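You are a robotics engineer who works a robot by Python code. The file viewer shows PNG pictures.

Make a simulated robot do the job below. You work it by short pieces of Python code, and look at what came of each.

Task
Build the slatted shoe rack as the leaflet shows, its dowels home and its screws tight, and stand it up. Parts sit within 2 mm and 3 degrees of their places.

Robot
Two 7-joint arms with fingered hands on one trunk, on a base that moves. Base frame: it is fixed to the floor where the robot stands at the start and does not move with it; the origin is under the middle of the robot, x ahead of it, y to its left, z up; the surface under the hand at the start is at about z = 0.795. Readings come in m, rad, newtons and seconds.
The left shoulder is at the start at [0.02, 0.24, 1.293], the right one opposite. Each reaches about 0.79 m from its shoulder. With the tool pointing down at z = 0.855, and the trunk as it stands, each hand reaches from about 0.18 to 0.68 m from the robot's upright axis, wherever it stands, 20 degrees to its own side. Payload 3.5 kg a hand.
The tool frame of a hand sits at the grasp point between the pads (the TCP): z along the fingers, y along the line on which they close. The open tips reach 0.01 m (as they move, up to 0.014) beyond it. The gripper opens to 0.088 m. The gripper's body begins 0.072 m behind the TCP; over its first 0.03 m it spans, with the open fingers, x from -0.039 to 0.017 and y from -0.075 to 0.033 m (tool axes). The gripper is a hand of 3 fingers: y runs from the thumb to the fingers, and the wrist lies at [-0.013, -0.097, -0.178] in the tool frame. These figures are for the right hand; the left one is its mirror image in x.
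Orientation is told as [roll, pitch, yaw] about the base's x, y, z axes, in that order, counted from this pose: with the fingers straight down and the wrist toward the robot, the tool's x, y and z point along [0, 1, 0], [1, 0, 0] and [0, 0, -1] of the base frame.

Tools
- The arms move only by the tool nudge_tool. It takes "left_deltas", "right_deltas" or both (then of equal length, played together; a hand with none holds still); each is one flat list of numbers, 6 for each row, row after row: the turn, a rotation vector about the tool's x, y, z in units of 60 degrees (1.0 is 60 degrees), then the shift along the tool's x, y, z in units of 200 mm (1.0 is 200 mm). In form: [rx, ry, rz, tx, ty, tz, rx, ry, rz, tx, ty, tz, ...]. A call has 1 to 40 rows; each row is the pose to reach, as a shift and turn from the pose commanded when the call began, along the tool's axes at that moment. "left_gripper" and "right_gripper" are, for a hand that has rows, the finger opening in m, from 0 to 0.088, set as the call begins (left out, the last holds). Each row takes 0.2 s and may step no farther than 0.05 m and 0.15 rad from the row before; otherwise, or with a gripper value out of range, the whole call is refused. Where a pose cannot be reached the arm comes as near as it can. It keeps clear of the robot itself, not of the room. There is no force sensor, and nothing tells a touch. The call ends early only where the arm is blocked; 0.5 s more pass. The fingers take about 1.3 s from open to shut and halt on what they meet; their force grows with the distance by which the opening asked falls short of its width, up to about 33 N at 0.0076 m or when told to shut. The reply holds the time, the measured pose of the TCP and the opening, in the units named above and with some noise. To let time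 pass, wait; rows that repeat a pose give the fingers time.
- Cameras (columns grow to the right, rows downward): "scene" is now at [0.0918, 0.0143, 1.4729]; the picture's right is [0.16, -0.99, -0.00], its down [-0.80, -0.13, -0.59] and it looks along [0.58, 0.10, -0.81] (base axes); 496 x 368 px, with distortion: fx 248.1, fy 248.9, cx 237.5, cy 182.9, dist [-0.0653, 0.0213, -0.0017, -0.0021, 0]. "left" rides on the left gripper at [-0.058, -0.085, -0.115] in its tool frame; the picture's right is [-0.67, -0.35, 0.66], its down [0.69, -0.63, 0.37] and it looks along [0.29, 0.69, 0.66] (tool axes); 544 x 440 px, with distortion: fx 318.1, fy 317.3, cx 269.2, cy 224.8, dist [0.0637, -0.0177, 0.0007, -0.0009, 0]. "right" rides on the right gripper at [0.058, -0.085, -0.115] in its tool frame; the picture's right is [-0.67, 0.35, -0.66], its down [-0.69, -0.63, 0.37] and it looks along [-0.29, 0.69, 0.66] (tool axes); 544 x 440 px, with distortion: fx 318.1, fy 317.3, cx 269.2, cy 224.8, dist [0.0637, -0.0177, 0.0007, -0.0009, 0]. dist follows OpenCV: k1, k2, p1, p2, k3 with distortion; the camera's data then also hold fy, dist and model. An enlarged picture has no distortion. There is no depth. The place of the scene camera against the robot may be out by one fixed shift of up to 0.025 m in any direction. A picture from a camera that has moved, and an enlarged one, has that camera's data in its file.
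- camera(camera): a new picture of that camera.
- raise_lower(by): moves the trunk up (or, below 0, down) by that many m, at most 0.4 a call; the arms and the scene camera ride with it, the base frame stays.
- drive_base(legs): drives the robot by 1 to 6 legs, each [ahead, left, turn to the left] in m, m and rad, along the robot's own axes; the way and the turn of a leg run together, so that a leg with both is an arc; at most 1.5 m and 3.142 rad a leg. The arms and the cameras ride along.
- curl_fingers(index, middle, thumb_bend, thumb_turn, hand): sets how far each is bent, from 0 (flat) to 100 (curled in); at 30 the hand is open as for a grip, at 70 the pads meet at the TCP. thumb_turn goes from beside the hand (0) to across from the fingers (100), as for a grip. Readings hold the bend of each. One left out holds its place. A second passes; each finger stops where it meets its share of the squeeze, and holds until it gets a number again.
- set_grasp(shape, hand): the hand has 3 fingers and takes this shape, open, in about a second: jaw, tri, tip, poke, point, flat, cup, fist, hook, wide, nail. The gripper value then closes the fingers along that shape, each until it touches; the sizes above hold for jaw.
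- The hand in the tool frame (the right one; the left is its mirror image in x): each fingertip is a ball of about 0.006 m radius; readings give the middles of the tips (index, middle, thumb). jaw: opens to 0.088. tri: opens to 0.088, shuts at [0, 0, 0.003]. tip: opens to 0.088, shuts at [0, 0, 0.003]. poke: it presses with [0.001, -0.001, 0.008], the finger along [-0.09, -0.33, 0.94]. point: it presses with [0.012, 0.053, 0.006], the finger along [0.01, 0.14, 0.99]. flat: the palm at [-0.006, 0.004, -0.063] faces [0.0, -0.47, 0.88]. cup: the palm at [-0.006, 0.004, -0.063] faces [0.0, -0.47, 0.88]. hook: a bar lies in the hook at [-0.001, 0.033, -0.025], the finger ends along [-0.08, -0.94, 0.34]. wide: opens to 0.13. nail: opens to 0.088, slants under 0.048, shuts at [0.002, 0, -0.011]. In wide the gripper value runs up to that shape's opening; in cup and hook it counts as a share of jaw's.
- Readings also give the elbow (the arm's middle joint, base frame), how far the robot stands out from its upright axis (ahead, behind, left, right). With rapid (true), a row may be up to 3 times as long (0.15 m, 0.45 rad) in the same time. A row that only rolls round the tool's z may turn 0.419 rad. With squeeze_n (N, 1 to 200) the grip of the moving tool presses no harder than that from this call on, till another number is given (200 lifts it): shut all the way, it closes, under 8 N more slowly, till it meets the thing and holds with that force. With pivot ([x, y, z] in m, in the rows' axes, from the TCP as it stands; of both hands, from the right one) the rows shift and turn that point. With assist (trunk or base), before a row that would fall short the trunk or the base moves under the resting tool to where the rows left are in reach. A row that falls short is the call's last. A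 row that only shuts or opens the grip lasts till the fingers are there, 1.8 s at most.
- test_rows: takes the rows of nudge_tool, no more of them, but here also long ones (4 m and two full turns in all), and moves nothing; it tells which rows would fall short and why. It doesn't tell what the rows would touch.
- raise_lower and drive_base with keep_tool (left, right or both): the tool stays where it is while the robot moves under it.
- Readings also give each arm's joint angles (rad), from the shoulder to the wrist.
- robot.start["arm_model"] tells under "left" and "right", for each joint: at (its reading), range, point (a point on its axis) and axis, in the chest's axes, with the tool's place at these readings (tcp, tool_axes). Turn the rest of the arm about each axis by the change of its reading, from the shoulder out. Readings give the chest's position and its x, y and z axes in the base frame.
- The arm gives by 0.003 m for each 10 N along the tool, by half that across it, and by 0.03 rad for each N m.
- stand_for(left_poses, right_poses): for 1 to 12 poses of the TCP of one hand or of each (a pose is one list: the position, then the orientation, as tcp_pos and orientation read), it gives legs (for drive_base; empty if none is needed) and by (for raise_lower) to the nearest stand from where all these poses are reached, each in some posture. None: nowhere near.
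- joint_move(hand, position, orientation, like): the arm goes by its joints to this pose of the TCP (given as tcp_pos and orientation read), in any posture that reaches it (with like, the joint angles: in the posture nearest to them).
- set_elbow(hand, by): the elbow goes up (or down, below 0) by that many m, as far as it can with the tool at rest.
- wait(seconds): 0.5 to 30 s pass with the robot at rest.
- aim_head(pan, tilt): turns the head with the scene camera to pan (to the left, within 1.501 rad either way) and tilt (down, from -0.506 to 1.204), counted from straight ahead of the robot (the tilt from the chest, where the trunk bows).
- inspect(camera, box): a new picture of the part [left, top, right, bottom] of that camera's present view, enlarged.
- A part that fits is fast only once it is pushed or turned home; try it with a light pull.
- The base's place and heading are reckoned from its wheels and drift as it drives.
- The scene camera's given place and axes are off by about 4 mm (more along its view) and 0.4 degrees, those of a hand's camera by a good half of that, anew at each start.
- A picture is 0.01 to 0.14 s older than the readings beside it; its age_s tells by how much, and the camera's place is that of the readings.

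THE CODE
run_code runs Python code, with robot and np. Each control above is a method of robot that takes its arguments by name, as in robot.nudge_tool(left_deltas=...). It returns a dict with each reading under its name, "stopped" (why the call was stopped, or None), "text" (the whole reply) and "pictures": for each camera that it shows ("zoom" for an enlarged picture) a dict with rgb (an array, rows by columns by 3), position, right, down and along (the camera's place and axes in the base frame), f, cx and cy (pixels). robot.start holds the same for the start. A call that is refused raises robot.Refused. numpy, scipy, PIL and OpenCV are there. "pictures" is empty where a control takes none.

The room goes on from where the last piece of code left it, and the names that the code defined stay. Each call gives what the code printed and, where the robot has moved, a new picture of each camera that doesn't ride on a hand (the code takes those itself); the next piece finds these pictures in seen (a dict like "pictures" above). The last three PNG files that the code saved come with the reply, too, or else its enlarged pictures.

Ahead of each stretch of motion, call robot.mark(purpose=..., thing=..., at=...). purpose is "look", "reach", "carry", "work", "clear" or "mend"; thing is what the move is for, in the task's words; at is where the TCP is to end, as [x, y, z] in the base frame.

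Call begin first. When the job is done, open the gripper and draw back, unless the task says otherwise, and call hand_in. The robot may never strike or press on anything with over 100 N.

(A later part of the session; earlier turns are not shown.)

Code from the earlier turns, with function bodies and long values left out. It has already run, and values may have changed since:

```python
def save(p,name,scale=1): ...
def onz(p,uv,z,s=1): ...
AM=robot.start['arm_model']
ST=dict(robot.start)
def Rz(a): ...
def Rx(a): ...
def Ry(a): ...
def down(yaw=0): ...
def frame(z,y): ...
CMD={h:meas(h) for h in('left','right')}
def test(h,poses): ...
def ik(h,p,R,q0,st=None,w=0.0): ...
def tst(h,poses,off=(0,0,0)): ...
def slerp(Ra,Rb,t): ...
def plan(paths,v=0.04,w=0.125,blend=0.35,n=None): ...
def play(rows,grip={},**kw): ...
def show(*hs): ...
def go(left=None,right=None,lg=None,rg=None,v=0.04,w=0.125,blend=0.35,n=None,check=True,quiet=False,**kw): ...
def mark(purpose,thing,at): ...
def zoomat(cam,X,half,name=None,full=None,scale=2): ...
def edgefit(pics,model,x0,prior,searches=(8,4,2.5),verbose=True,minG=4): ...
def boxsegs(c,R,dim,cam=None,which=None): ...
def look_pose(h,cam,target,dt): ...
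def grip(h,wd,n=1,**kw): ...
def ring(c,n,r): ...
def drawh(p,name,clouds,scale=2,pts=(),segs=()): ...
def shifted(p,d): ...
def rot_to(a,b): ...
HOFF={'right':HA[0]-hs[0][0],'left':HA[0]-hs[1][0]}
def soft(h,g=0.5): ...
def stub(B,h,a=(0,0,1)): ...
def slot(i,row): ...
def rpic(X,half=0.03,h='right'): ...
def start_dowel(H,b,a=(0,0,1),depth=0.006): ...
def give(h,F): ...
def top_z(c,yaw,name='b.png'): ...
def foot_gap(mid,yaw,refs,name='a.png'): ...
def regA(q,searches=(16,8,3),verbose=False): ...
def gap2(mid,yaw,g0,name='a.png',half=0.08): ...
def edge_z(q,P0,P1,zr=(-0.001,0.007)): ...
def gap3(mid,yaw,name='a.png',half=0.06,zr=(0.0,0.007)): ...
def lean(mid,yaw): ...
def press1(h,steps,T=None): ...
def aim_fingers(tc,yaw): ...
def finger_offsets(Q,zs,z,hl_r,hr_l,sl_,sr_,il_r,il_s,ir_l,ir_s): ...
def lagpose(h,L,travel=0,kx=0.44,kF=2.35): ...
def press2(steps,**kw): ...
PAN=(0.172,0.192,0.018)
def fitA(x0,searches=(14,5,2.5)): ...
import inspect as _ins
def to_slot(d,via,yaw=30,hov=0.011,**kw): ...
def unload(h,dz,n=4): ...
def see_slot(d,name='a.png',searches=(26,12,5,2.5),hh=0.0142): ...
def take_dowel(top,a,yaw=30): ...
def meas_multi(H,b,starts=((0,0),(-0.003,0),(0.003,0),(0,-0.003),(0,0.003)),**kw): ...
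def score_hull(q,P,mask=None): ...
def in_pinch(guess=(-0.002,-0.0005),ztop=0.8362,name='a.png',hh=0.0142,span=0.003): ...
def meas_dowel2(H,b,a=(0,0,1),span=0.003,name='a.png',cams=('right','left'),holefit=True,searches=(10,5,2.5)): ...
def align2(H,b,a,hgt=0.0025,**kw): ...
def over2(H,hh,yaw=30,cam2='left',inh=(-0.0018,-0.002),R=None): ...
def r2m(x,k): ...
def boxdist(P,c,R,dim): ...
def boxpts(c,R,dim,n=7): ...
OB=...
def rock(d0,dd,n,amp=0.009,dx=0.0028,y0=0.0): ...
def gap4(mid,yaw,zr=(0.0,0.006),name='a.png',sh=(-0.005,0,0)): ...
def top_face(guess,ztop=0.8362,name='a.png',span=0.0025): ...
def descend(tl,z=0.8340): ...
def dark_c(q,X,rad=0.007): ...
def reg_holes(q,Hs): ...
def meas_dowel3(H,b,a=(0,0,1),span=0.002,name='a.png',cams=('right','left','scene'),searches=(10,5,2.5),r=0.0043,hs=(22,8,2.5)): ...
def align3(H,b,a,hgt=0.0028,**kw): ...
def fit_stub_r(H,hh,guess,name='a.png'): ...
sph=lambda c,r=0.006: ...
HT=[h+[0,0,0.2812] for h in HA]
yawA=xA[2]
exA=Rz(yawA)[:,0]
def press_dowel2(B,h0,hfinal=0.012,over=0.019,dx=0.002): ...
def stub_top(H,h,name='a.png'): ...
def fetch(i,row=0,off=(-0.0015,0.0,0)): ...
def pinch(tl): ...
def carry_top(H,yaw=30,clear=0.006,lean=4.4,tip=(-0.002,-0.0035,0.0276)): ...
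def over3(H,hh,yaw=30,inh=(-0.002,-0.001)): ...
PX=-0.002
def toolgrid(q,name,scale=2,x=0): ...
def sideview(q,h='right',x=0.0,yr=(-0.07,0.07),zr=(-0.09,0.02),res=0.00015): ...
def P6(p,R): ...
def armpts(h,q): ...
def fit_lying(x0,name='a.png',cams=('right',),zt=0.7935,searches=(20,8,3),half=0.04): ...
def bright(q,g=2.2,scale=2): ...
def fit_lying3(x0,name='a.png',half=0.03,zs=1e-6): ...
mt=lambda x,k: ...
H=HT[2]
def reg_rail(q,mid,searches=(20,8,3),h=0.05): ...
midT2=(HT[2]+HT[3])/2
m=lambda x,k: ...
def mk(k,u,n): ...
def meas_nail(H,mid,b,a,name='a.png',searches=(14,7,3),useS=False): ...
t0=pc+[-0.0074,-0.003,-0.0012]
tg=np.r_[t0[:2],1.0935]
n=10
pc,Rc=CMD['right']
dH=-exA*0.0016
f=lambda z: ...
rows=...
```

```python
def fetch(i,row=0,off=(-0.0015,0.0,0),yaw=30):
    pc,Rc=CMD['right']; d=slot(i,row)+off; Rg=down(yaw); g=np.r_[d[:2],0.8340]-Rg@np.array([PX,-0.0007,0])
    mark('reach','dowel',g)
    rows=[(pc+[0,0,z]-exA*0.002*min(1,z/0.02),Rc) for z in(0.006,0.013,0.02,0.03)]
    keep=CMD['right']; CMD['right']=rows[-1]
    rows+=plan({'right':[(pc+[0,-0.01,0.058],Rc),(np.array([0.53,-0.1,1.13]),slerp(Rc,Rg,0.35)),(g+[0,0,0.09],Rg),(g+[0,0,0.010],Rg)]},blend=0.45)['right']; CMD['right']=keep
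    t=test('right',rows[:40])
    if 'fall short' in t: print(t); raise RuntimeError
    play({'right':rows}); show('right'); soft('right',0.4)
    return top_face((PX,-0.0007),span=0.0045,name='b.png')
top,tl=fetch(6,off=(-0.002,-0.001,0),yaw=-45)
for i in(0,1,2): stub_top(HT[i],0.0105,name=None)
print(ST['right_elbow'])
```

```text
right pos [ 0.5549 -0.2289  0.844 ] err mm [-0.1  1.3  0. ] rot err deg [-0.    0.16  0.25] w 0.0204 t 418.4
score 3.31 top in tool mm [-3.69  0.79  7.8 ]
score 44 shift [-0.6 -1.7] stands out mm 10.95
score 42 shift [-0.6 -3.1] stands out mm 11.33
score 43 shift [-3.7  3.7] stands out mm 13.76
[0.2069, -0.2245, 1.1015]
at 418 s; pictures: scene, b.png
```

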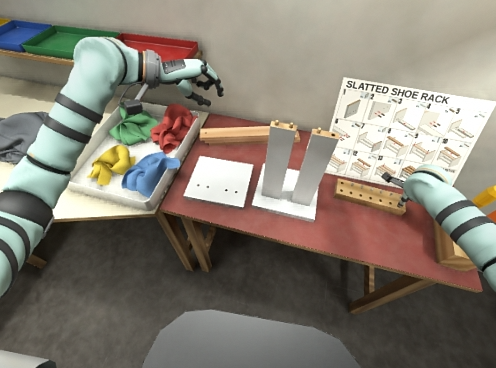

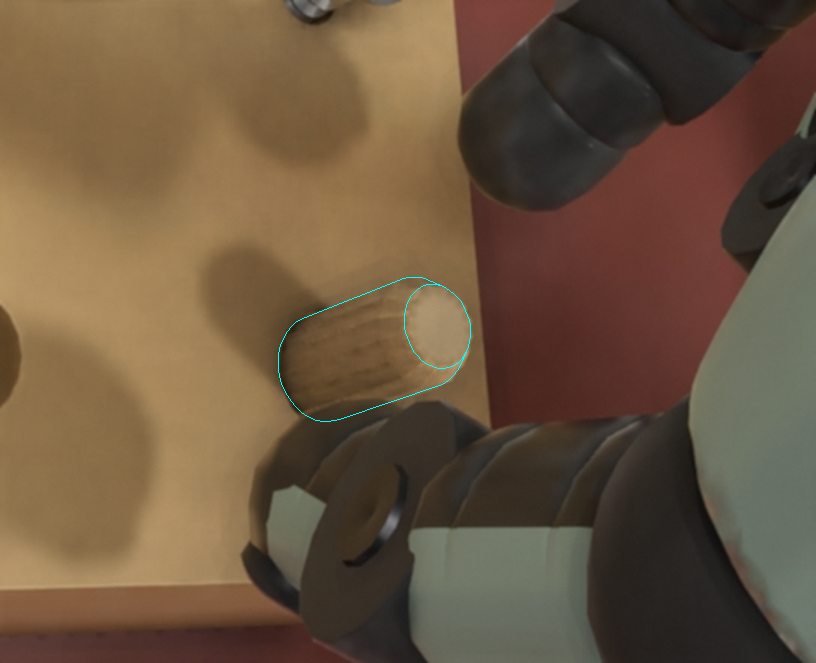

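```python
PX=-0.0018
def pinch(tl):
    descend(tl); top,tl=top_face((PX,-0.0007))
    for k in range(2):
        if -0.0023<tl[0]<-0.0013 and -0.0016<tl[1]<0.0004: break
        pc,Rc=CMD['right']; play({'right':[(pc+Rc@np.array([0.8*(tl[0]-PX),0.8*(tl[1]+0.0006),0]),Rc)]}); top,tl=top_face((PX,-0.0007))
    if not(-0.0024<tl[0]<-0.0012): return False
    grip('right',0.0,n=2,squeeze_n=7); save(rpic(CMD['right'][0]+[0,0,-0.004]),'b.png',1.5); return True
print(pinch(tl))
ql=shifted(zoomat('left',(HT[1]+HT[2])/2+[0,0,0.005],0.045),HOFF['left']); dl,S=reg_rail(ql,midT2,h=0.02); ql=shifted(ql,dl)
drawh(ql,'c.png',[stub(HT[i],0.0105) for i in range(3)],segs=S,scale=2)
```

```text
right pos [ 0.5552 -0.2319  0.8336] err mm [ 0.5  0.2 -0.4] rot err deg [-0.    0.1   0.15] w 0.0204 t 419.4
score 3.13 top in tool mm [-2.79 -1.34 -2.2 ]
score 2.61 top in tool mm [-2.05 -0.81 -2.2 ]
right pos [ 0.5543 -0.2319  0.8327] err mm [ 0.6  0.3 -1.3] rot err deg [-0.    0.1   0.15] w 0.0026 t 422.1
[[0.0015, 0.0055, 0.0043], [-0.007, -0.0025, -0.0449], [0.0, -0.0088, 0.0025]] [69.0, 98.0, 68.0, 100.0]
True
0/0:n24 -0.4 0/1:n24 +0.2 0/2:n24 +1.3 0/3:n21 +0.1 0/4:n24 +3.1 0/5:n24 +0.2 0/6:n24 -0.3
  rail shift mm [ 4.19 -4.36 -3.69]
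at 422 s; pictures: scene, a.png, b.png, c.png
```

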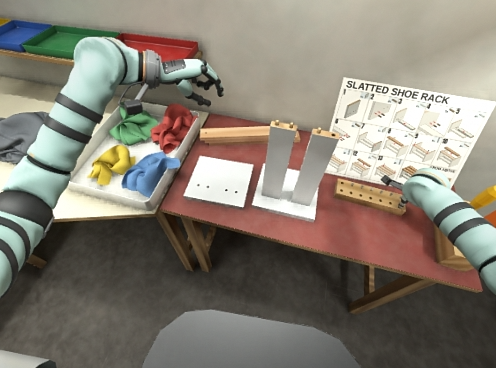

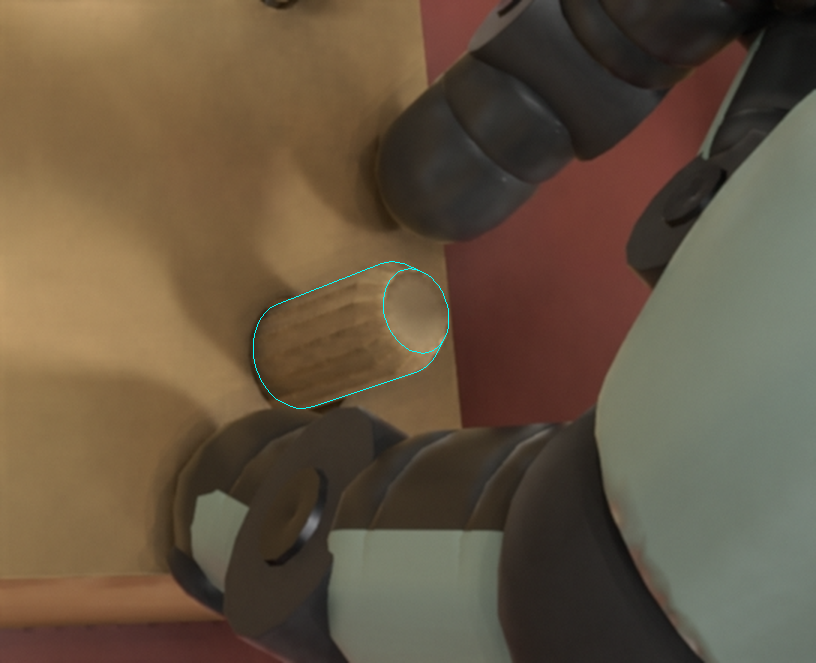

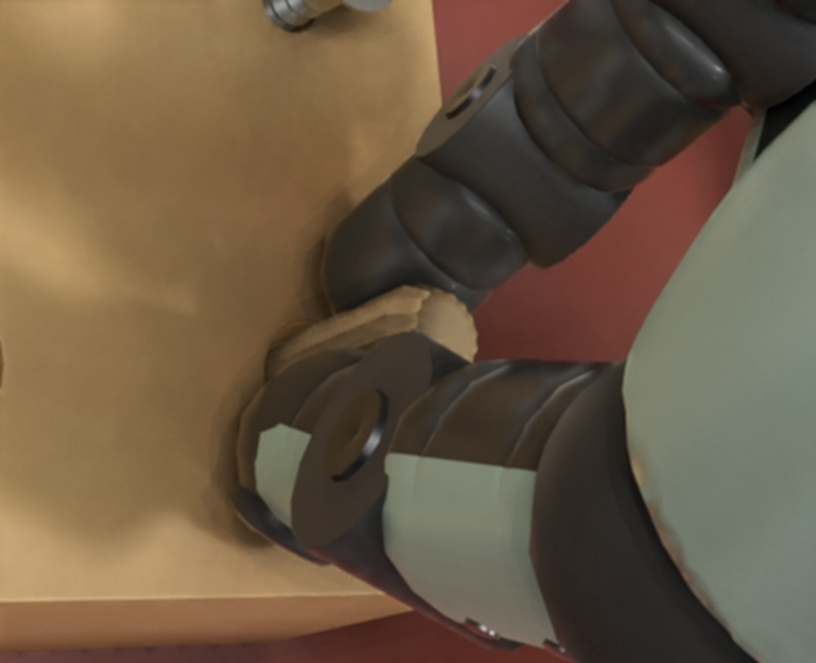

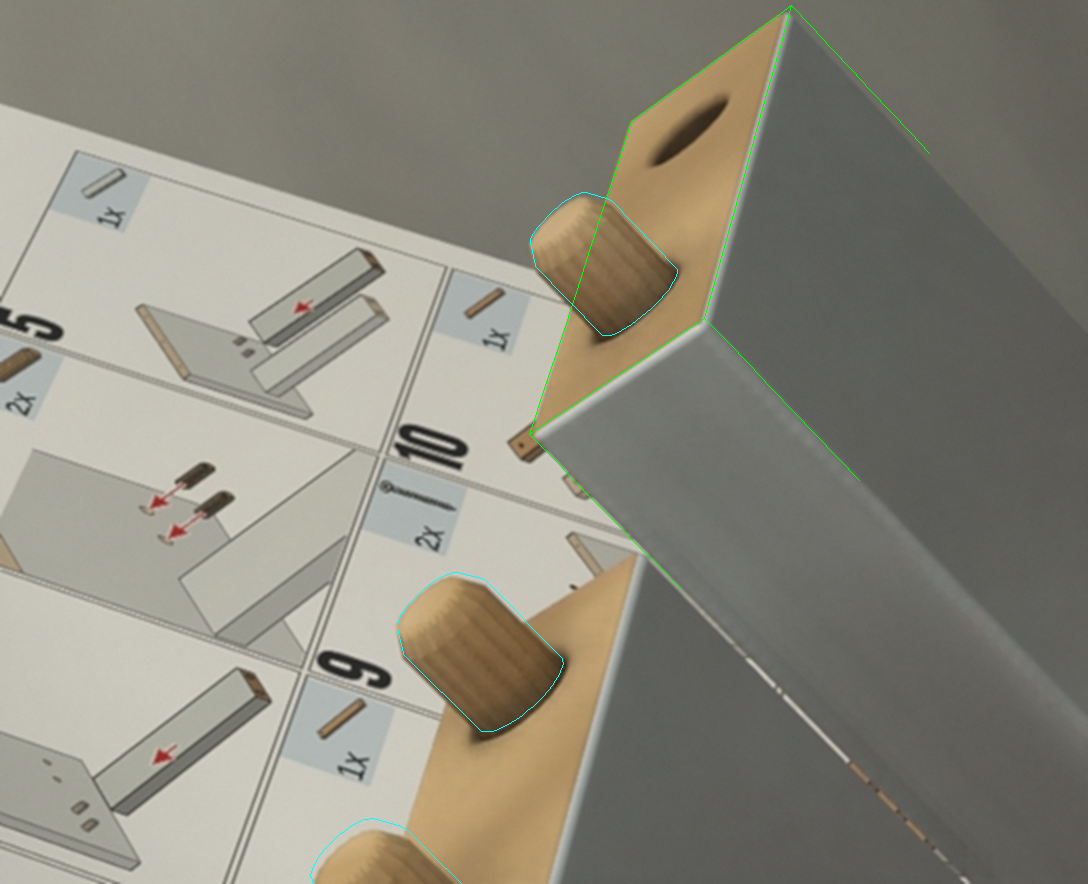

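```python
HOFF['left']=HOFF['left']+dl; RT=np.array([0.0,-0.0015,0]); H=HT[3]; HOFF['right']=np.array([0.002,0.001,0])
pc,Rc=CMD['right']; R0=down(30); lean_=3.8; ad=R0@np.array([0,np.sin(np.radians(lean_)),-np.cos(np.radians(lean_))]); R=rot_to(ad,[0,0,1])@R0
tgt=H+[0,0,0.006]-R@np.array([-0.002,-0.0035,0.0268])+RT
mark('carry','dowel',tgt)
rows=[(pc+[0,0,z],Rc) for z in(0.002,0.006,0.012,0.02)]
keep=CMD['right']; CMD['right']=rows[-1]
rows+=plan({'right':[(pc+[0,0,0.07],Rc),(np.array([0.535,-0.06,1.16]),slerp(Rc,R,0.85)),(tgt+[0,-0.015,0.028],R),(tgt,R)]},blend=0.45)['right']; CMD['right']=keep
t=test('right',rows); print(t.split('\n')[0])
if 'fall short' not in t:
    play({'right':rows}); show('right'); soft('right',0.3)
    b,a=meas_dowel3(H,H+[0,0,0.006],span=0.003)
```

```text
every row is in reach
right pos [0.5229 0.0593 1.1248] err mm [-0.7  1.7 -0.9] rot err deg [-0.09  0.04 -0.21] w 0.0022 t 426.3
  inliers [[(26, 27)]]
  hole shift right [-0.3733 -0.168 ]
  inliers [[(21, 22)]]
  hole shift left [ 0.2214 -0.4428]
  inliers [[(16, 16)]]
  hole shift scene [-0.021  -0.6198]
score [60. 69. 25.] tip - hole mm [-0.67  1.59  6.54] tilt deg [ 2.9 -2. ]
at 426 s; pictures: scene, a.png
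```

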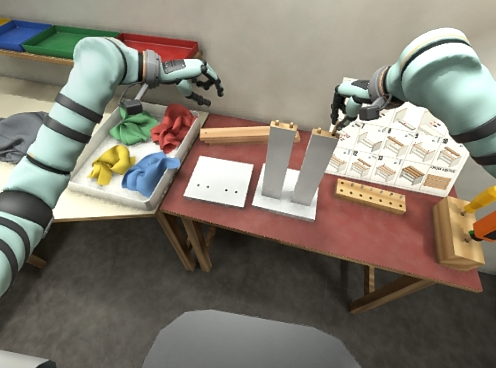

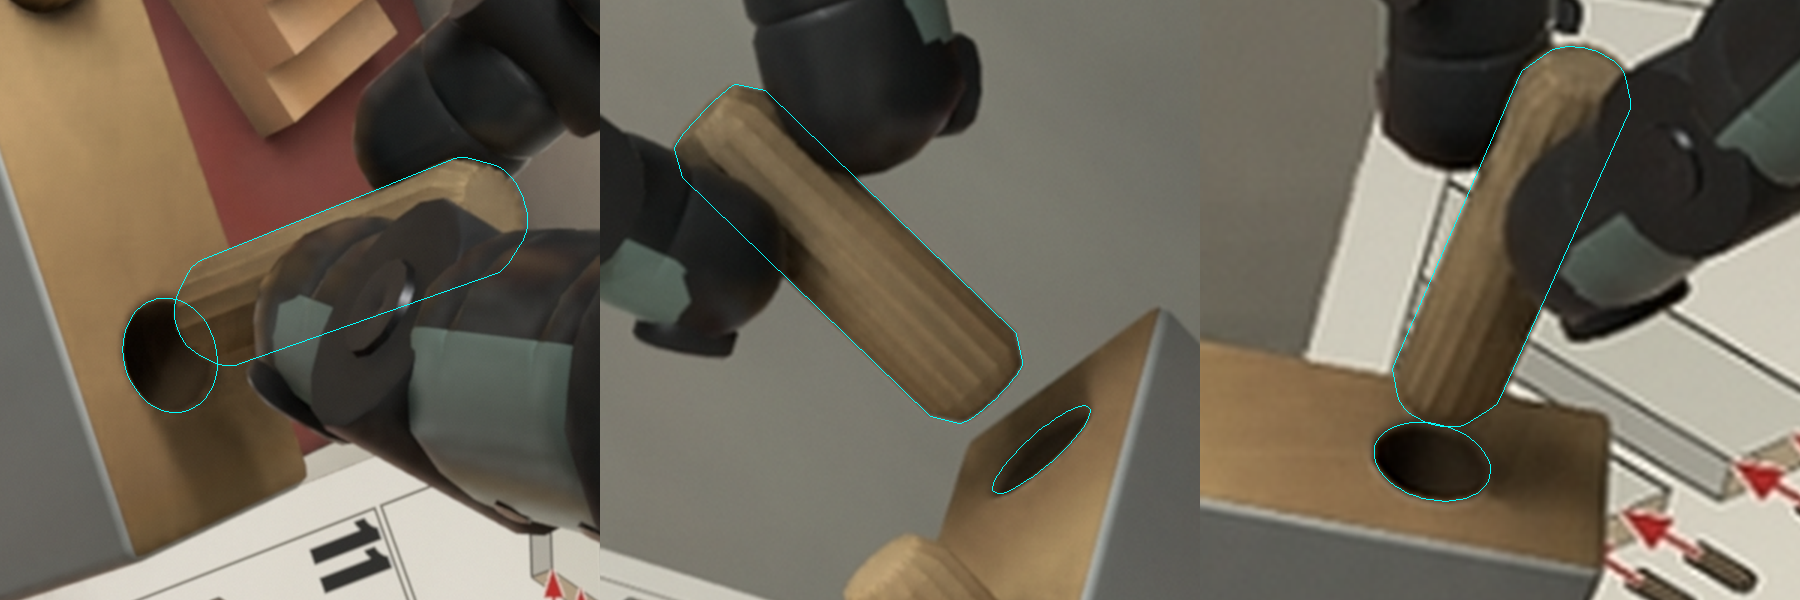

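```python
b,a=align3(H,b,a)
if np.linalg.norm((b-H)[:2])<0.0018 and np.linalg.norm(a[:2])<0.035:
    b2=b.copy(); b2[:2]=H[:2]+0.8*(b-H)[:2]
    start_dowel(H,b2,a,depth=0.0062); hh=stub_top(H,0.027,name='b.png')
```

```text
inliers [[(26, 27)]]
  hole shift right [-1.0566 -0.297 ]
  inliers [[(23, 27)]]
  hole shift left [0.1339 0.1493]
  inliers [[(13, 13)]]
  hole shift scene [-0.0403  0.0625]
score [61. 70. 25.] tip - hole mm [-0.08 -0.92  2.98] tilt deg [ 0.2 -0.3]
right pos [0.5226 0.0574 1.1141] err mm [-0.1 -0.8  1.7] rot err deg [ 0.31  0.14 -0.11] w 0.0038 t 428.9
score 55 shift [-2.3  5.4] stands out mm 27.22
at 429 s; pictures: scene, a.png, b.png
```

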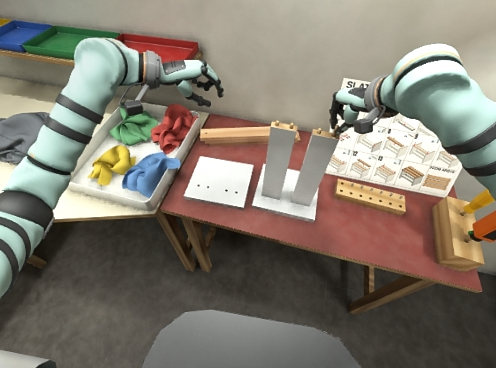

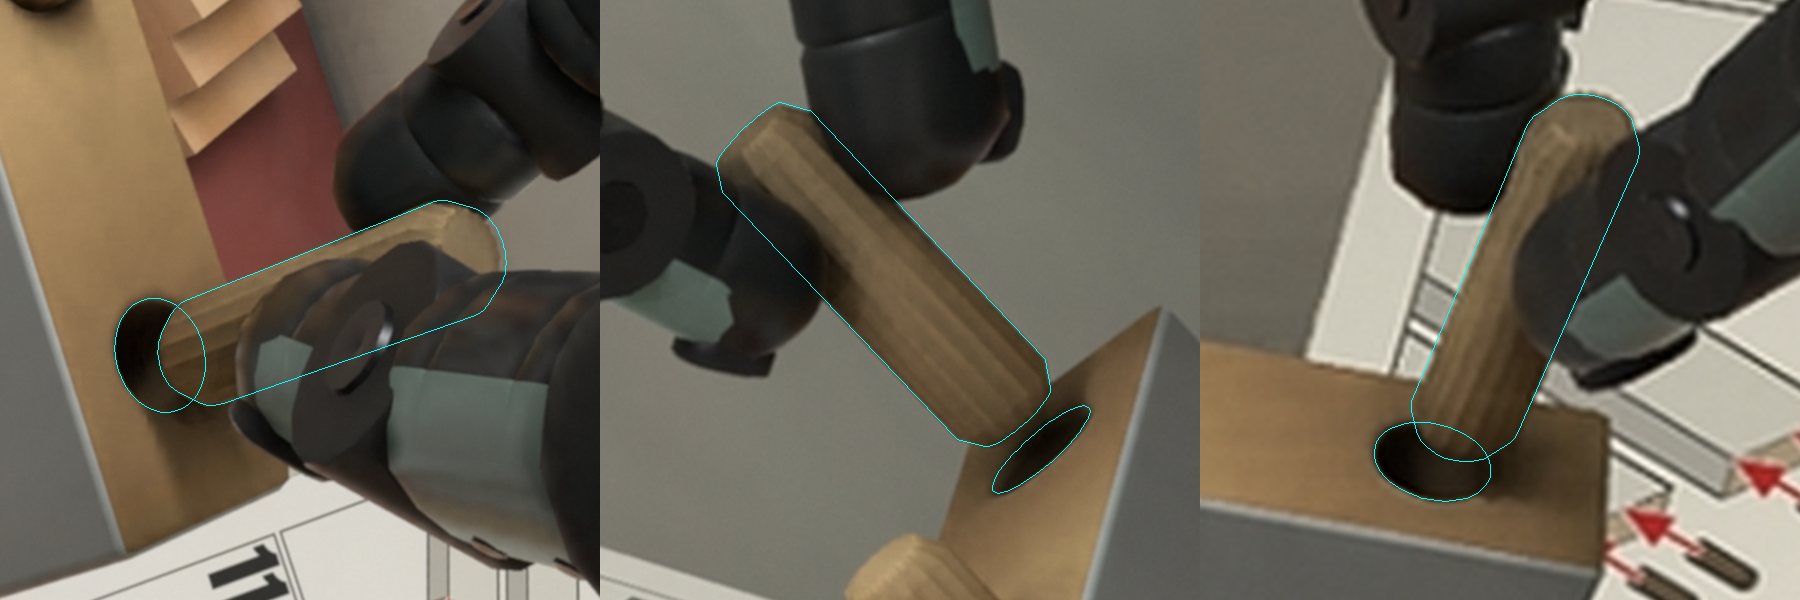

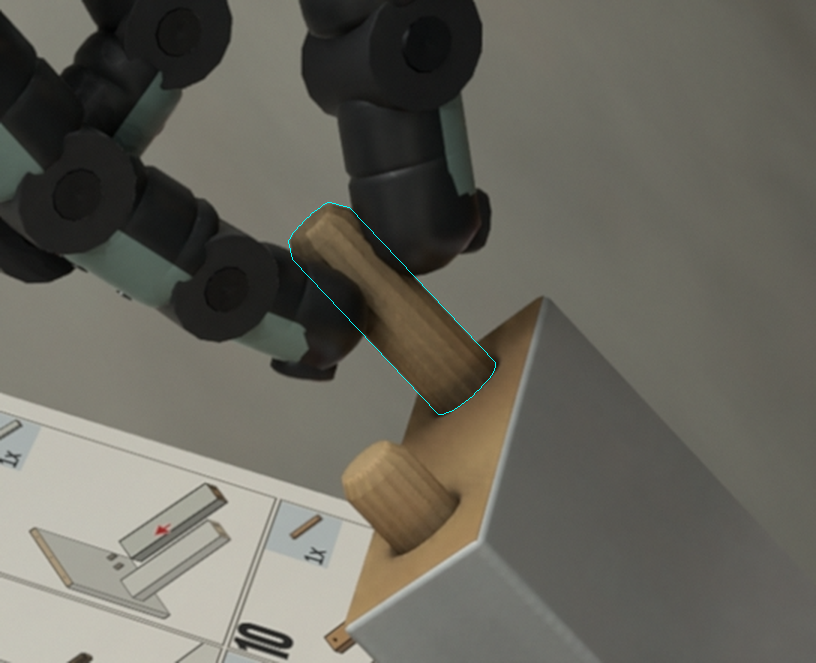

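```python
pc,Rc=CMD['right']; play({'right':[(pc+[0,0,-0.0005],Rc),(pc+[0,0,-0.001],Rc)]})
ql=shifted(zoomat('left',H+[0,0,0.008],0.035),HOFF['left']); dl,S=reg_rail(ql,midT2,h=0.02); HOFF['left']=HOFF['left']+dl
hh=stub_top(H,0.027,name='b.png')
if hh<0.0274: B=over3(H,hh)
```

```text
0/0:n15 -0.2 0/1:n24 +1.6 0/2:n24 -0.4 0/3:n21 +0.3 0/4:n24 +0.0 0/5:n23 -0.0 0/6:n4 +1.9
  rail shift mm [-1.56  6.71  3.66]
score 49 shift [-0.   0.1] stands out mm 27.62
at 430 s; pictures: scene, b.png
```

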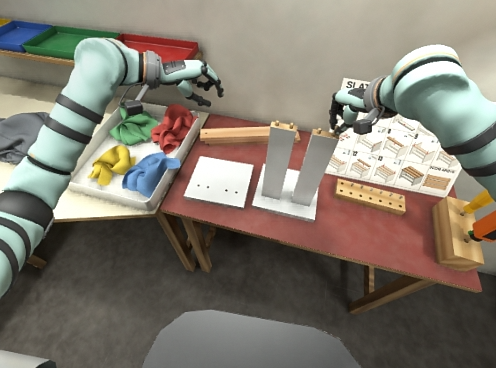

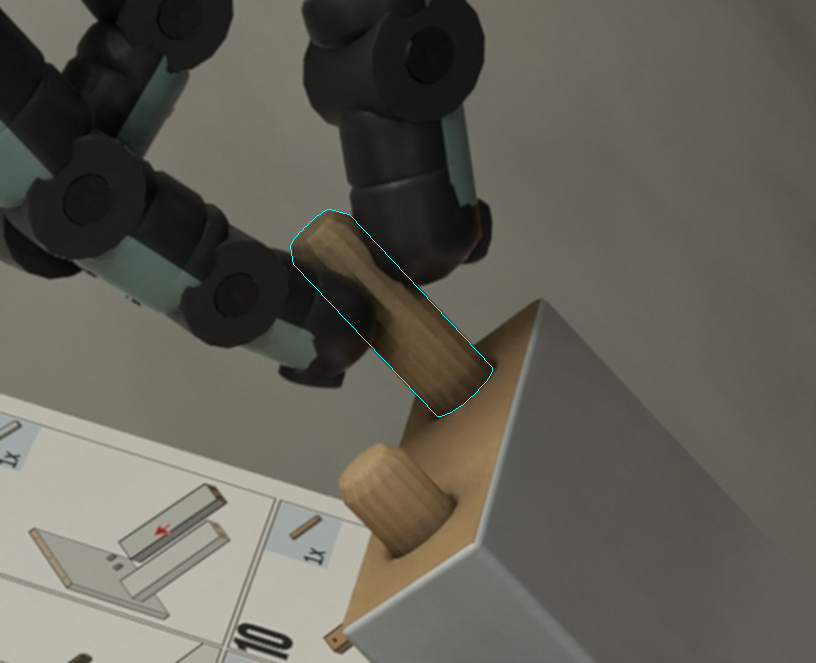

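```python
hh=0.0273
B=over3(H,hh,inh=(-0.003,-0.002)); stub_top(H,hh,name='b.png'); print(ST['right_fingertips'])
```

```text
right pos [0.523  0.0574 1.1117] err mm [ 0.3 -0.8  0.3] rot err deg [ 0.31  0.14 -0.11] w 0.0206 t 431.0
[[-0.0004, 0.0159, 0.0042], [-0.0069, -0.0017, -0.0422], [0.0009, -0.0165, 0.0016]] [60.0, 94.0, 60.0, 100.0]
right pos [0.5064 0.0479 1.1351] err mm [-0.5 -0.4  0.1] rot err deg [ 0.29 -0.16  0.02] w 0.0206 t 432.5
score 70 dowel in tool [-0.0016  0.0182  0.0151]
score 76 shift [0.2 5.3] stands out mm 27.15
[[-0.0004, 0.0159, 0.0042], [-0.0069, -0.0032, -0.0395], [0.0009, -0.0165, 0.0016]]
at 433 s; pictures: scene, a.png, b.png
```

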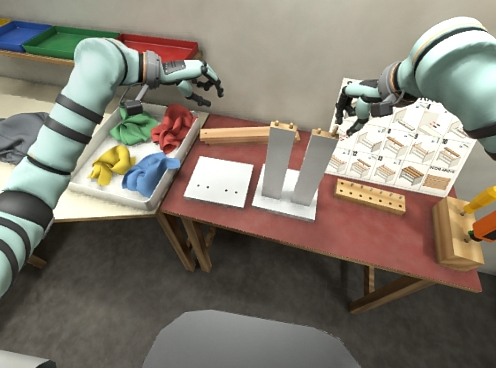

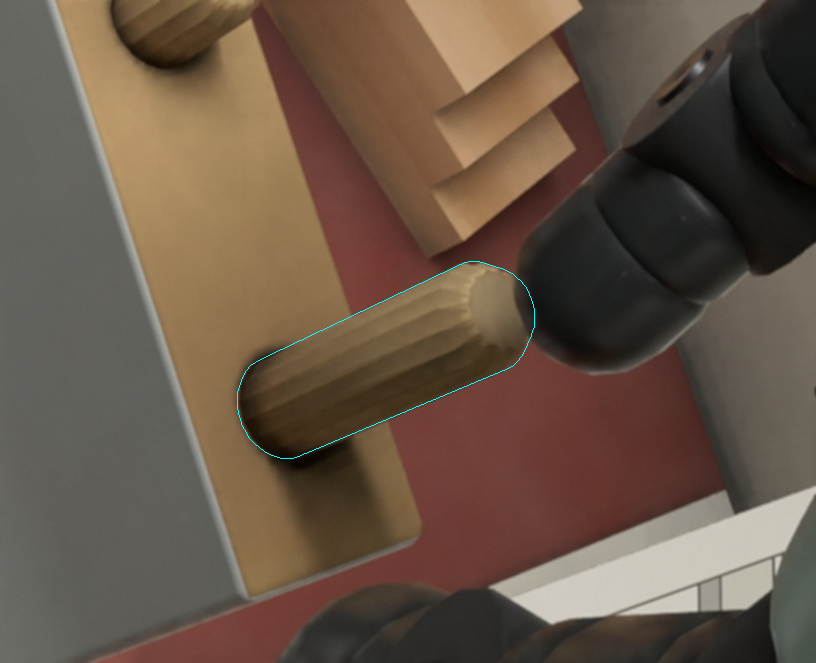

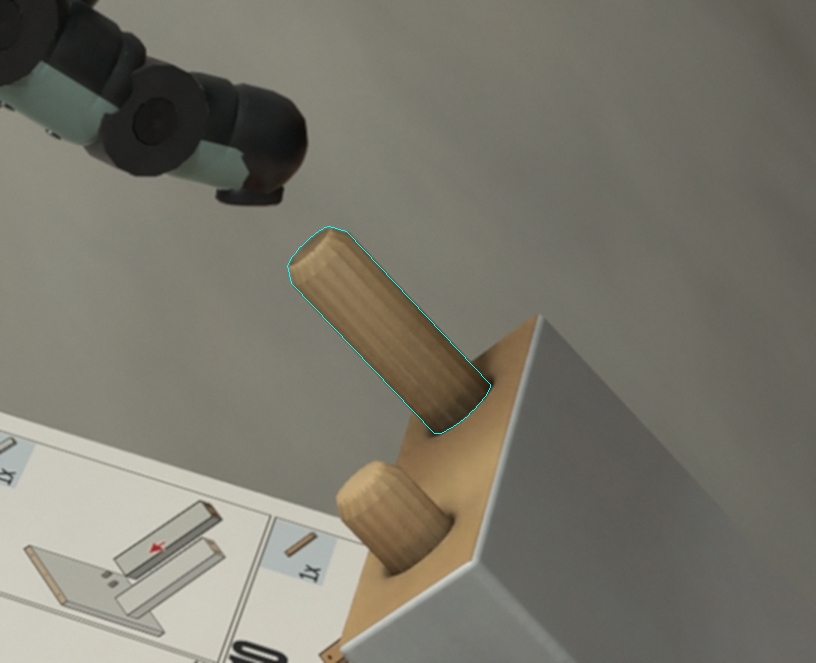

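```python
press_dowel2(B+exA*0.0004,hh,over=0.0245,dx=0.0028); h4=stub_top(H,0.011)
```

```text
right pos [0.5111 0.0517 1.1109] err mm [-0.3  2.5 18.7] rot err deg [ 1.05 -1.81 -0.04] w 0.0204 t 435.7
score 32 shift [1.8 1.6] stands out mm 12.15
at 436 s; pictures: scene, a.png
```

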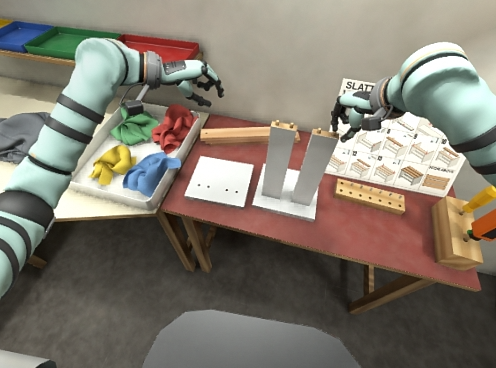

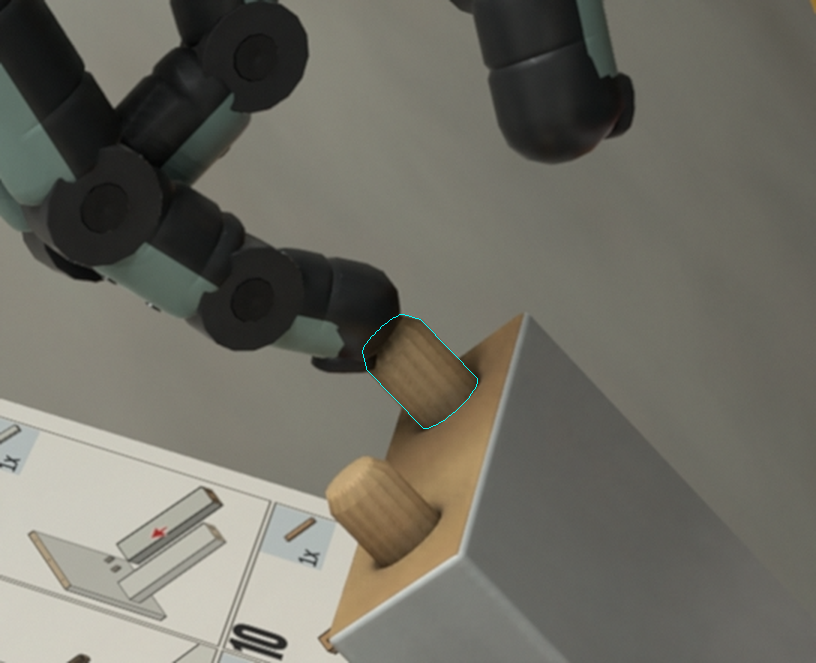

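```python
pc,Rc=CMD['right']; dH=-exA*0.0015+[0,0,1.0905-pc[2]]
f=lambda z:np.array([0,0,z])-exA*0.003*min(1,z/0.022)
rows=[(pc+f(z),Rc) for z in(0.007,0.015,0.023)]+[(pc+dH+f(z),Rc) for z in(0.026,0.023,0.019,0.015,0.011,0.007,0.004,0.0018,0.0)]
play({'right':rows}); show('right'); h4=stub_top(H,0.0105)
```

```text
right pos [0.5085 0.0518 1.1106] err mm [-1.4  2.5 20.1] rot err deg [ 1.05 -1.81 -0.04] w 0.0199 t 438.7
score 27 shift [1.8 1.5] stands out mm 10.4
at 439 s; pictures: scene, a.png
```

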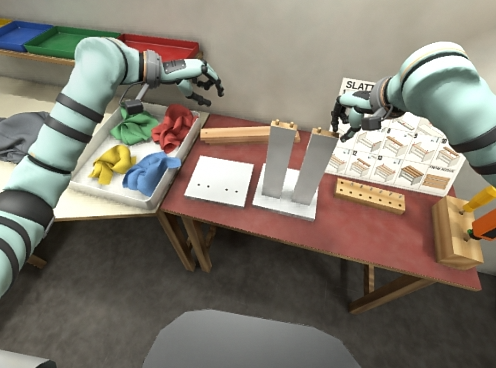

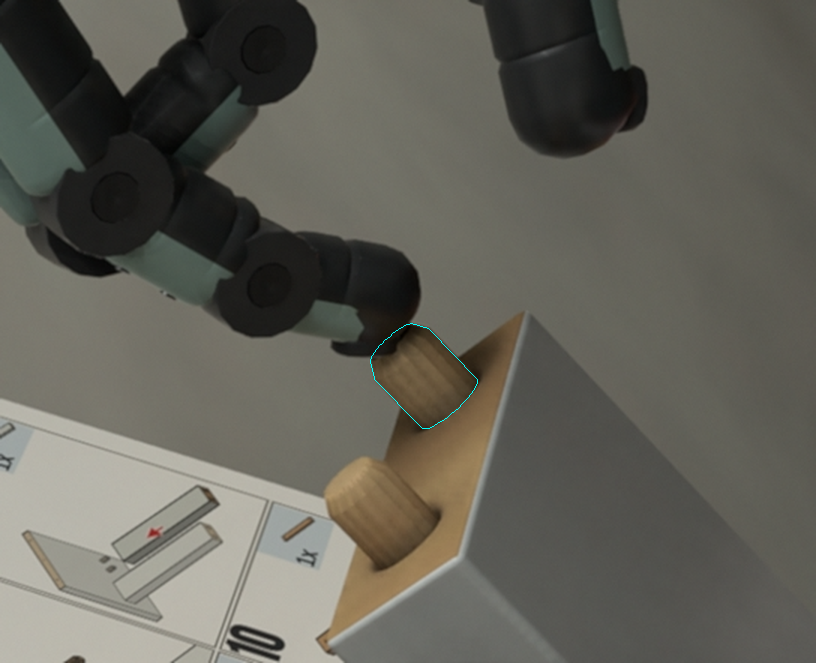

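```python
def fitB(x0,searches=(16,6,2.5),name='b.png'):
    q=zoomat('scene',[x0[0],x0[1],0.8115],0.16)
    m=lambda x,k:boxsegs(np.r_[x[0],x[1],0.8115-0.009],Rz(x[2]),PAN,which=lambda ax,m:m[2]>0)
    x=edgefit([q],m,x0,[.01,.01,3],searches=searches)
    Hh=[np.r_[x[:2],0.8115]+Rz(x[2])@np.array([-0.0362,y,0]) for y in(0.0622,0.0302,-0.0302,-0.0622)]
    drawh(q,name,[ring(h,[0,0,1],0.004) for h in Hh],segs=m(x,0))
    return x,q
xB,q=fitB([0.568,0.333,-3]); print(xB)
zoomat('scene',[0.42,0.34,0.78],0.17,'a.png')
```

```text
0/0:n24 -0.0 0/1:n24 -0.0 0/2:n24 +0.3 0/3:n24 -0.2
[ 0.5682  0.3348 -2.9186]
at 439 s; pictures: b.png, a.png
```

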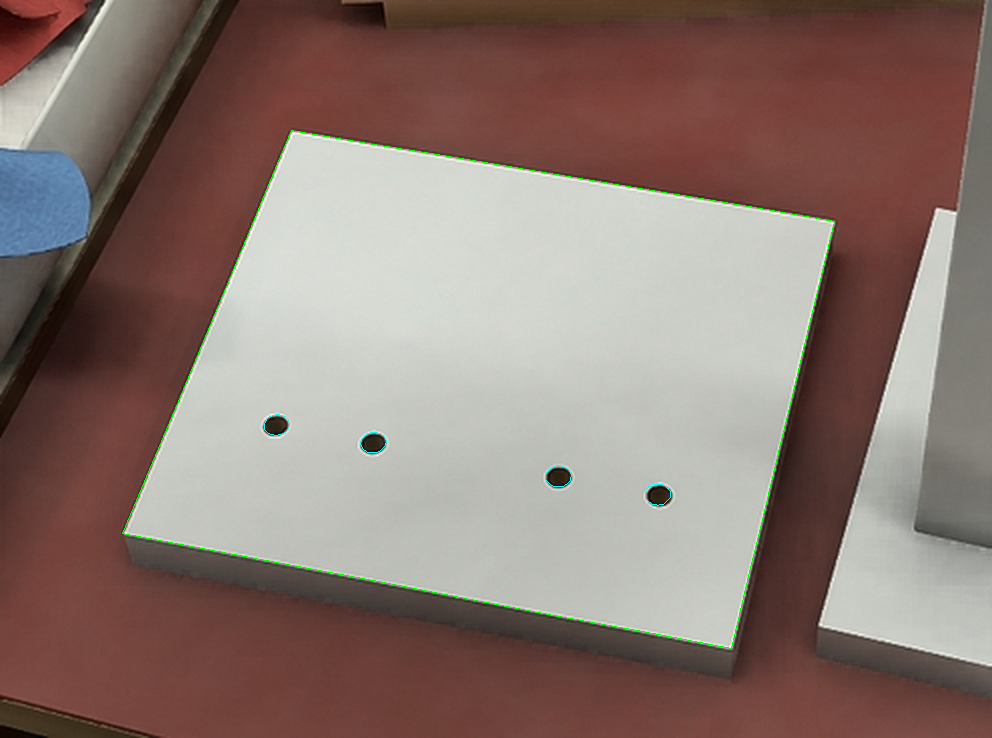

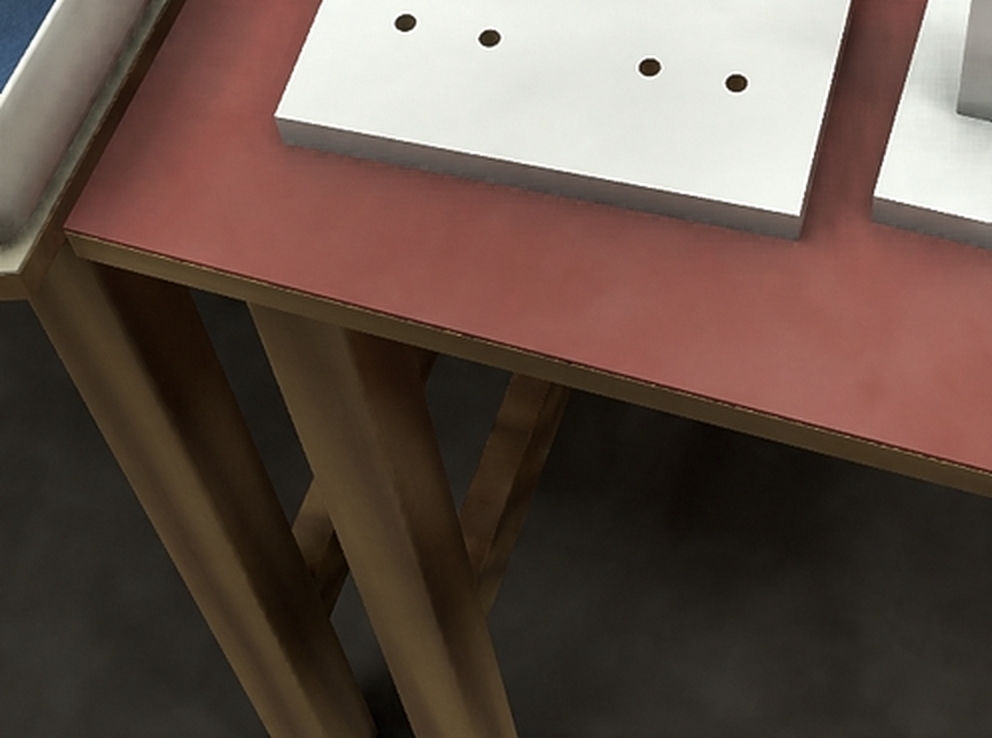

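```python
qe=zoomat('scene',[0.42,0.34,0.78],0.17)
E0=onz(qe,(66/2,231/2),0.7935); E1=onz(qe,(991/2,472/2),0.7935); print(E0,E1,np.degrees(np.arctan2(-(E0-E1)[0],(E0-E1)[1])))
edge_x=lambda y:E1[0]+(E0[0]-E1[0])*(y-E1[1])/(E0[1]-E1[1])
print('edge at',edge_x(0.335))
yB=-4.0
def roll_pose(a,yaw=yB): return Rz(yaw)@Rx(a)@frame([1,0,0],[0,0,-1])   # a=0: thumb on top
ppick=np.array([edge_x(0.335)-0.06+0.047,0.335,0.8025]); pplace=np.array([0.525,0.119,1.125])
for off in([0,0,0],[-0.08,0,0],[-0.15,0,0],[-0.1,-0.08,0]):
  print('off',off)
  for psi in(-90,0):
    seq=[(np.array([0.58,0.335,0.83]),down(psi)),(np.array([0.455,0.335,0.82]),down(psi)),(np.array([0.38,0.34,0.87]),slerp(down(psi),roll_pose(0),0.4)),(ppick-[0.07,0,0],roll_pose(0)),(ppick,roll_pose(0))]
    print(' ',psi,tst('left',seq,off)[:230])
  for sg in(1,-1):
    s2=seq+[(np.array([0.39,0.35,0.92]),roll_pose(sg*20)),(np.array([0.39,0.35,1.03]),roll_pose(sg*90)),(np.array([0.42,0.3,1.15]),roll_pose(sg*160)),(pplace+[0,0,0.02],roll_pose(sg*180,yawA)),(pplace,roll_pose(sg*180,yawA))]
    try: print('  roll',sg,tst('left',s2,off)[:230])
    except Exception as e: print('  roll',sg,e)
```

```text
[0.4385 0.4998 0.7935] [0.4014 0.167  0.7935] -6.3610102262773305
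edge at 0.4201497976168476
off [0, 0, 0]
  -90 left hand would fall short: row 1, 2 (row 1: the arm is stretched; short by 0.062 m and 0.14 rad; another posture of the arm reaches the last pose; with assist the robot looks for a place from which the rows are in reach)
  0 every row is in reach
  roll 1 every row is in reach
  roll -1 every row is in reach
off [-0.08, 0, 0]
  -90 left hand would fall short: row 1, 2 (row 1: the arm is stretched; short by 0.139 m and 0.297 rad; another posture of the arm reaches the last pose; with assist the robot looks for a place from which the rows are in reach)
  0 left hand would fall short: row 1 (row 1: the arm is stretched; short by 0.017 m and 0.052 rad; another posture of the arm reaches the last pose; with assist the robot looks for a place from which the rows are in reach)
  roll 1 left hand would fall short: row 1 (row 1: the arm is stretched; short by 0.017 m and 0.052 rad; another posture of the arm reaches the last pose; with assist the robot looks for a place from which the rows are in reach)
  roll -1 left hand would fall short: row 1 (row 1: the arm is stretched; short by 0.017 m and 0.052 rad; another posture of the arm reaches the last pose; with assist the robot looks for a place from which the rows are in reach)
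off [-0.15, 0, 0]
  -90 left hand would fall short: row 1, 2, 3 (row 1: the arm is stretched; short by 0.195 m and 0.384 rad; another posture of the arm reaches the last pose; with assist the robot looks for a place from which the rows are in reach)
  0 left hand would fall short: row 1, 2 (row 1: the arm is stretched; short by 0.083 m and 0.279 rad; another posture of the arm reaches the last pose; with assist the robot looks for a place from which the rows are in reach)
  roll 1 left hand would fall short: row 1, 2, 10 (row 1: the arm is stretched; short by 0.083 m and 0.279 rad; the last pose is in reach with the trunk moved by -0.1 m; with assist the robot looks for a place from which the rows are in re
  roll -1 left hand would fall short: row 1, 2, 10 (row 1: the arm is stretched; short by 0.083 m and 0.279 rad; the last pose is in reach with the trunk moved by -0.1 m; with assist the robot looks for a place from which the rows are in re
off [-0.1, -0.08, 0]
  -90 left hand would fall short: row 1, 2, 3 (row 1: the arm is stretched; short by 0.169 m and 0.349 rad; another posture of the arm reaches the last pose; with assist the robot looks for a place from which the rows are in reach)
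  0 left hand would fall short: row 1 (row 1: the arm is stretched; short by 0.036 m and 0.122 rad; another posture of the arm reaches the last pose; with assist the robot looks for a place from which the rows are in reach)
  roll 1 left hand would fall short: row 1, 7, 8, 9, 10 (row 1: the arm is stretched; short by 0.036 m and 0.122 rad; another posture of the arm reaches the last pose; with assist the robot looks for a place from which the rows are in reac
  roll -1 left hand would fall short: row 1 (row 1: the arm is stretched; short by 0.036 m and 0.122 rad; another posture of the arm reaches the last pose; with assist the robot looks for a place from which the rows are in reach)
at 439 s; pictures: scene, 1395_zoom.png
```

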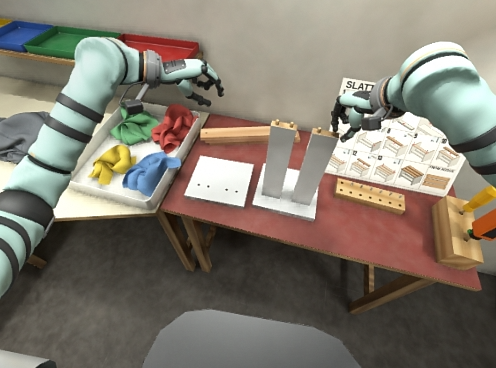

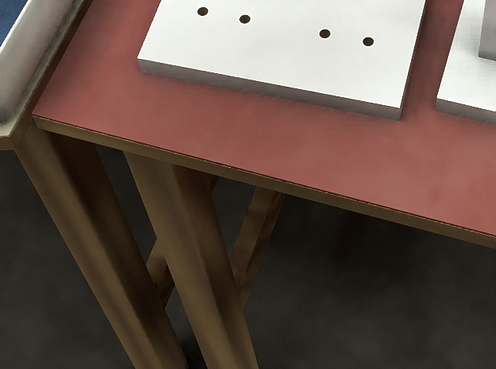

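```python
def trace(h,path,q0=None,start=None,every=3,v=0.04,w=0.125,pr=True):
    keep=CMD[h]
    if start is not None: CMD[h]=start
    rows=plan({h:path},v,w,0.4)[h]; CMD[h]=keep
    q=np.array(ST[h+'_joint angles'] if q0 is None else q0); mx=0
    for i,(p,R) in enumerate(rows):
        q2,e=ik(h,p,R,q); mx=max(mx,np.abs(q2-q).max()); q=q2
        if pr and (i%every==0 or i==len(rows)-1 or e>1e-3): print(i,np.round(p,3),np.round(q,2),'elbow',np.round(armpts(h,q)[3],2),'ERR %.3f'%e if e>1e-3 else '')
    if pr: print('max joint step',round(mx,2))
    return q,rows
print(AM['left']['range'])
qd,_=trace('left',[(np.array([0.58,0.335,0.83]),down(0)),(np.array([0.455,0.335,0.82]),down(0))],every=6)
st0=(np.array([0.455,0.335,0.82]),down(0))
for sg in(1,-1):
    print('via',sg)
    mid=Rz(sg*45)@Ry(-45)@Rz(sg*45)@down(0) if False else Ry(-50)@Rz(sg*90)@down(0)
    qp,_=trace('left',[(np.array([0.42,0.335,0.87]),Ry(-10)@Rz(sg*10)@down(0)),(np.array([0.35,0.34,0.87]),mid),(ppick-[0.07,0,0],roll_pose(0)),(ppick,roll_pose(0))],q0=qd,start=st0,every=4)
    globals()['qp%d'%(sg+1)]=qp
```

```text
[[-1.15192, 2.96706], [-0.40143, 2.56563], [-2.56563, 2.56563], [0.03491, 2.51327], [-2.86234, 2.86234], [-2.86234, 2.86234], [-3.00197, 3.00197]]
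0 [0.534 0.319 1.137] [ 0.64  0.65 -0.18  1.62  1.86 -1.28 -0.28] elbow [0.21 0.56 1.12] 
6 [0.56  0.328 0.961] [ 0.51  0.46 -0.34  1.52  0.97 -1.1   0.31] elbow [0.19 0.52 1.06] 
12 [0.488 0.335 0.823] [ 0.29  0.22 -0.37  1.45  0.35 -1.22  0.82] elbow [0.12 0.45 1.01] 
14 [0.455 0.335 0.82 ] [ 0.19  0.22 -0.38  1.58  0.33 -1.25  0.84] elbow [0.09 0.46 1.  ] 
max joint step 0.16
via 1
0 [0.449 0.335 0.828] [ 0.16  0.21 -0.38  1.64  0.28 -1.26  0.87] elbow [0.08 0.46 1.  ] 
4 [0.408 0.336 0.87 ] [-0.11  0.07 -0.37  1.91 -0.16 -1.2   1.22] elbow [-0.    0.42  0.99] 
8 [0.386 0.337 0.87 ] [-0.29 -0.14 -0.34  1.9  -0.61 -1.02  1.67] elbow [-0.05  0.35  1.  ] 
12 [0.365 0.339 0.868] [-0.42 -0.35 -0.3   1.85 -0.99 -0.93  2.21] elbow [-0.07  0.29  1.02] 
16 [0.35  0.339 0.858] [-0.47 -0.4  -0.28  1.84 -0.95 -0.95  2.64] elbow [-0.08  0.28  1.03] 
20 [0.344 0.338 0.84 ] [-0.51 -0.39 -0.22  1.85 -0.65 -0.81  2.8 ] elbow [-0.09  0.28  1.03] 
24 [0.34  0.336 0.82 ] [-0.51 -0.31 -0.16  1.81 -0.25 -0.62  2.9 ] elbow [-0.1   0.3   1.03] 
28 [0.373 0.335 0.802] [-0.38 -0.22 -0.11  1.64  0.08 -0.42  3.  ] elbow [-0.07  0.34  1.01] 
30 [0.407 0.335 0.802] [-0.27 -0.24 -0.05  1.57  0.08 -0.45  3.  ] elbow [-0.04  0.33  1.  ] 
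max joint step 0.14
via -1
0 [0.449 0.335 0.828] [ 0.16  0.24 -0.39  1.64  0.33 -1.24  0.82] elbow [0.08 0.47 1.  ] 
4 [0.408 0.336 0.87 ] [ 0.02  0.48 -0.53  1.94  0.27 -1.01  0.58] elbow [0.04 0.53 1.02] 
8 [0.385 0.337 0.87 ] [ 0.04  0.72 -0.71  1.99  0.15 -0.71  0.31] elbow [0.04 0.59 1.05] 
12 [0.364 0.339 0.868] [ 0.12  0.91 -0.91  2.01  0.01 -0.49  0.04] elbow [0.06 0.63 1.09] 
16 [0.35  0.339 0.858] [ 0.25  0.98 -1.14  2.02 -0.08 -0.55 -0.2 ] elbow [0.09 0.64 1.11] 
20 [0.344 0.338 0.84 ] [ 0.36  0.92 -1.33  2.   -0.1  -0.86 -0.44] elbow [0.11 0.62 1.1 ] 
24 [0.34  0.336 0.82 ] [ 0.39  0.8  -1.47  1.89 -0.15 -1.16 -0.67] elbow [0.12 0.6  1.08] 
28 [0.372 0.335 0.802] [ 0.46  0.68 -1.55  1.67 -0.2  -1.29 -0.87] elbow [0.15 0.56 1.07] 
30 [0.407 0.335 0.802] [ 0.53  0.65 -1.55  1.6  -0.16 -1.22 -0.89] elbow [0.17 0.56 1.07] 
max joint step 0.12
at 439 s; pictures: none, as the robot has not moved
```

```python
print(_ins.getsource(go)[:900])
pr,Rr=look_pose('right',np.array([0.42,-0.19,1.06]),[0.525,0.09,1.105],[0.127,0.706,0.823])
print(pr,Rr)
pc,Rc=CMD['right']
q,rows=trace('right',[(pc+[0,0,0.06],Rc),(np.array([0.48,-0.06,1.15]),slerp(Rc,Rr,0.4)),(pr,Rr)])
print(tst('right',[(pr,Rr)]))
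print(OB.keys() if isinstance(OB,dict) else OB)
```

```text
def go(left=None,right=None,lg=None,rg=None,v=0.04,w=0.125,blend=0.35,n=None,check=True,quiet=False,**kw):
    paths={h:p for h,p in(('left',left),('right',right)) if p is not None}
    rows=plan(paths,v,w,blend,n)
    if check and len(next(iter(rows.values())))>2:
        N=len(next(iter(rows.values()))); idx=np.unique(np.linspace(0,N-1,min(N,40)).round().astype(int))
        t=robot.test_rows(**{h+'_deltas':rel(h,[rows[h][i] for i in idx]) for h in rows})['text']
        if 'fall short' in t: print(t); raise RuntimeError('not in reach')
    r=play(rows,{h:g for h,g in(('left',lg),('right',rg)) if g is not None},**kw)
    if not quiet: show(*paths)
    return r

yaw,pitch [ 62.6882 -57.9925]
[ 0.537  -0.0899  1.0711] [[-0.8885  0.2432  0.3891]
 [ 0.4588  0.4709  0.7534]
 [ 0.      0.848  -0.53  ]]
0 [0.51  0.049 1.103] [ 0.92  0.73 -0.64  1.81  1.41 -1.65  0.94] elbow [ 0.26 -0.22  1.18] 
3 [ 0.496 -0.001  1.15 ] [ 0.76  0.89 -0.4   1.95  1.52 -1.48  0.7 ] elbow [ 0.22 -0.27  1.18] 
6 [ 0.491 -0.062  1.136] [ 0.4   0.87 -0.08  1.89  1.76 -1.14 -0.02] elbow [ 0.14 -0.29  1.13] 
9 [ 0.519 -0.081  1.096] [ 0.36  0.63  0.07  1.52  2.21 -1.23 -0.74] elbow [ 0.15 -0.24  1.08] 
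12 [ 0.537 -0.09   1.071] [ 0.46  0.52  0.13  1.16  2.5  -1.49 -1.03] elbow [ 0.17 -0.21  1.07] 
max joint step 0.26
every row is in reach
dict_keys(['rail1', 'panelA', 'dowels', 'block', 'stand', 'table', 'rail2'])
at 439 s; pictures: scene
```

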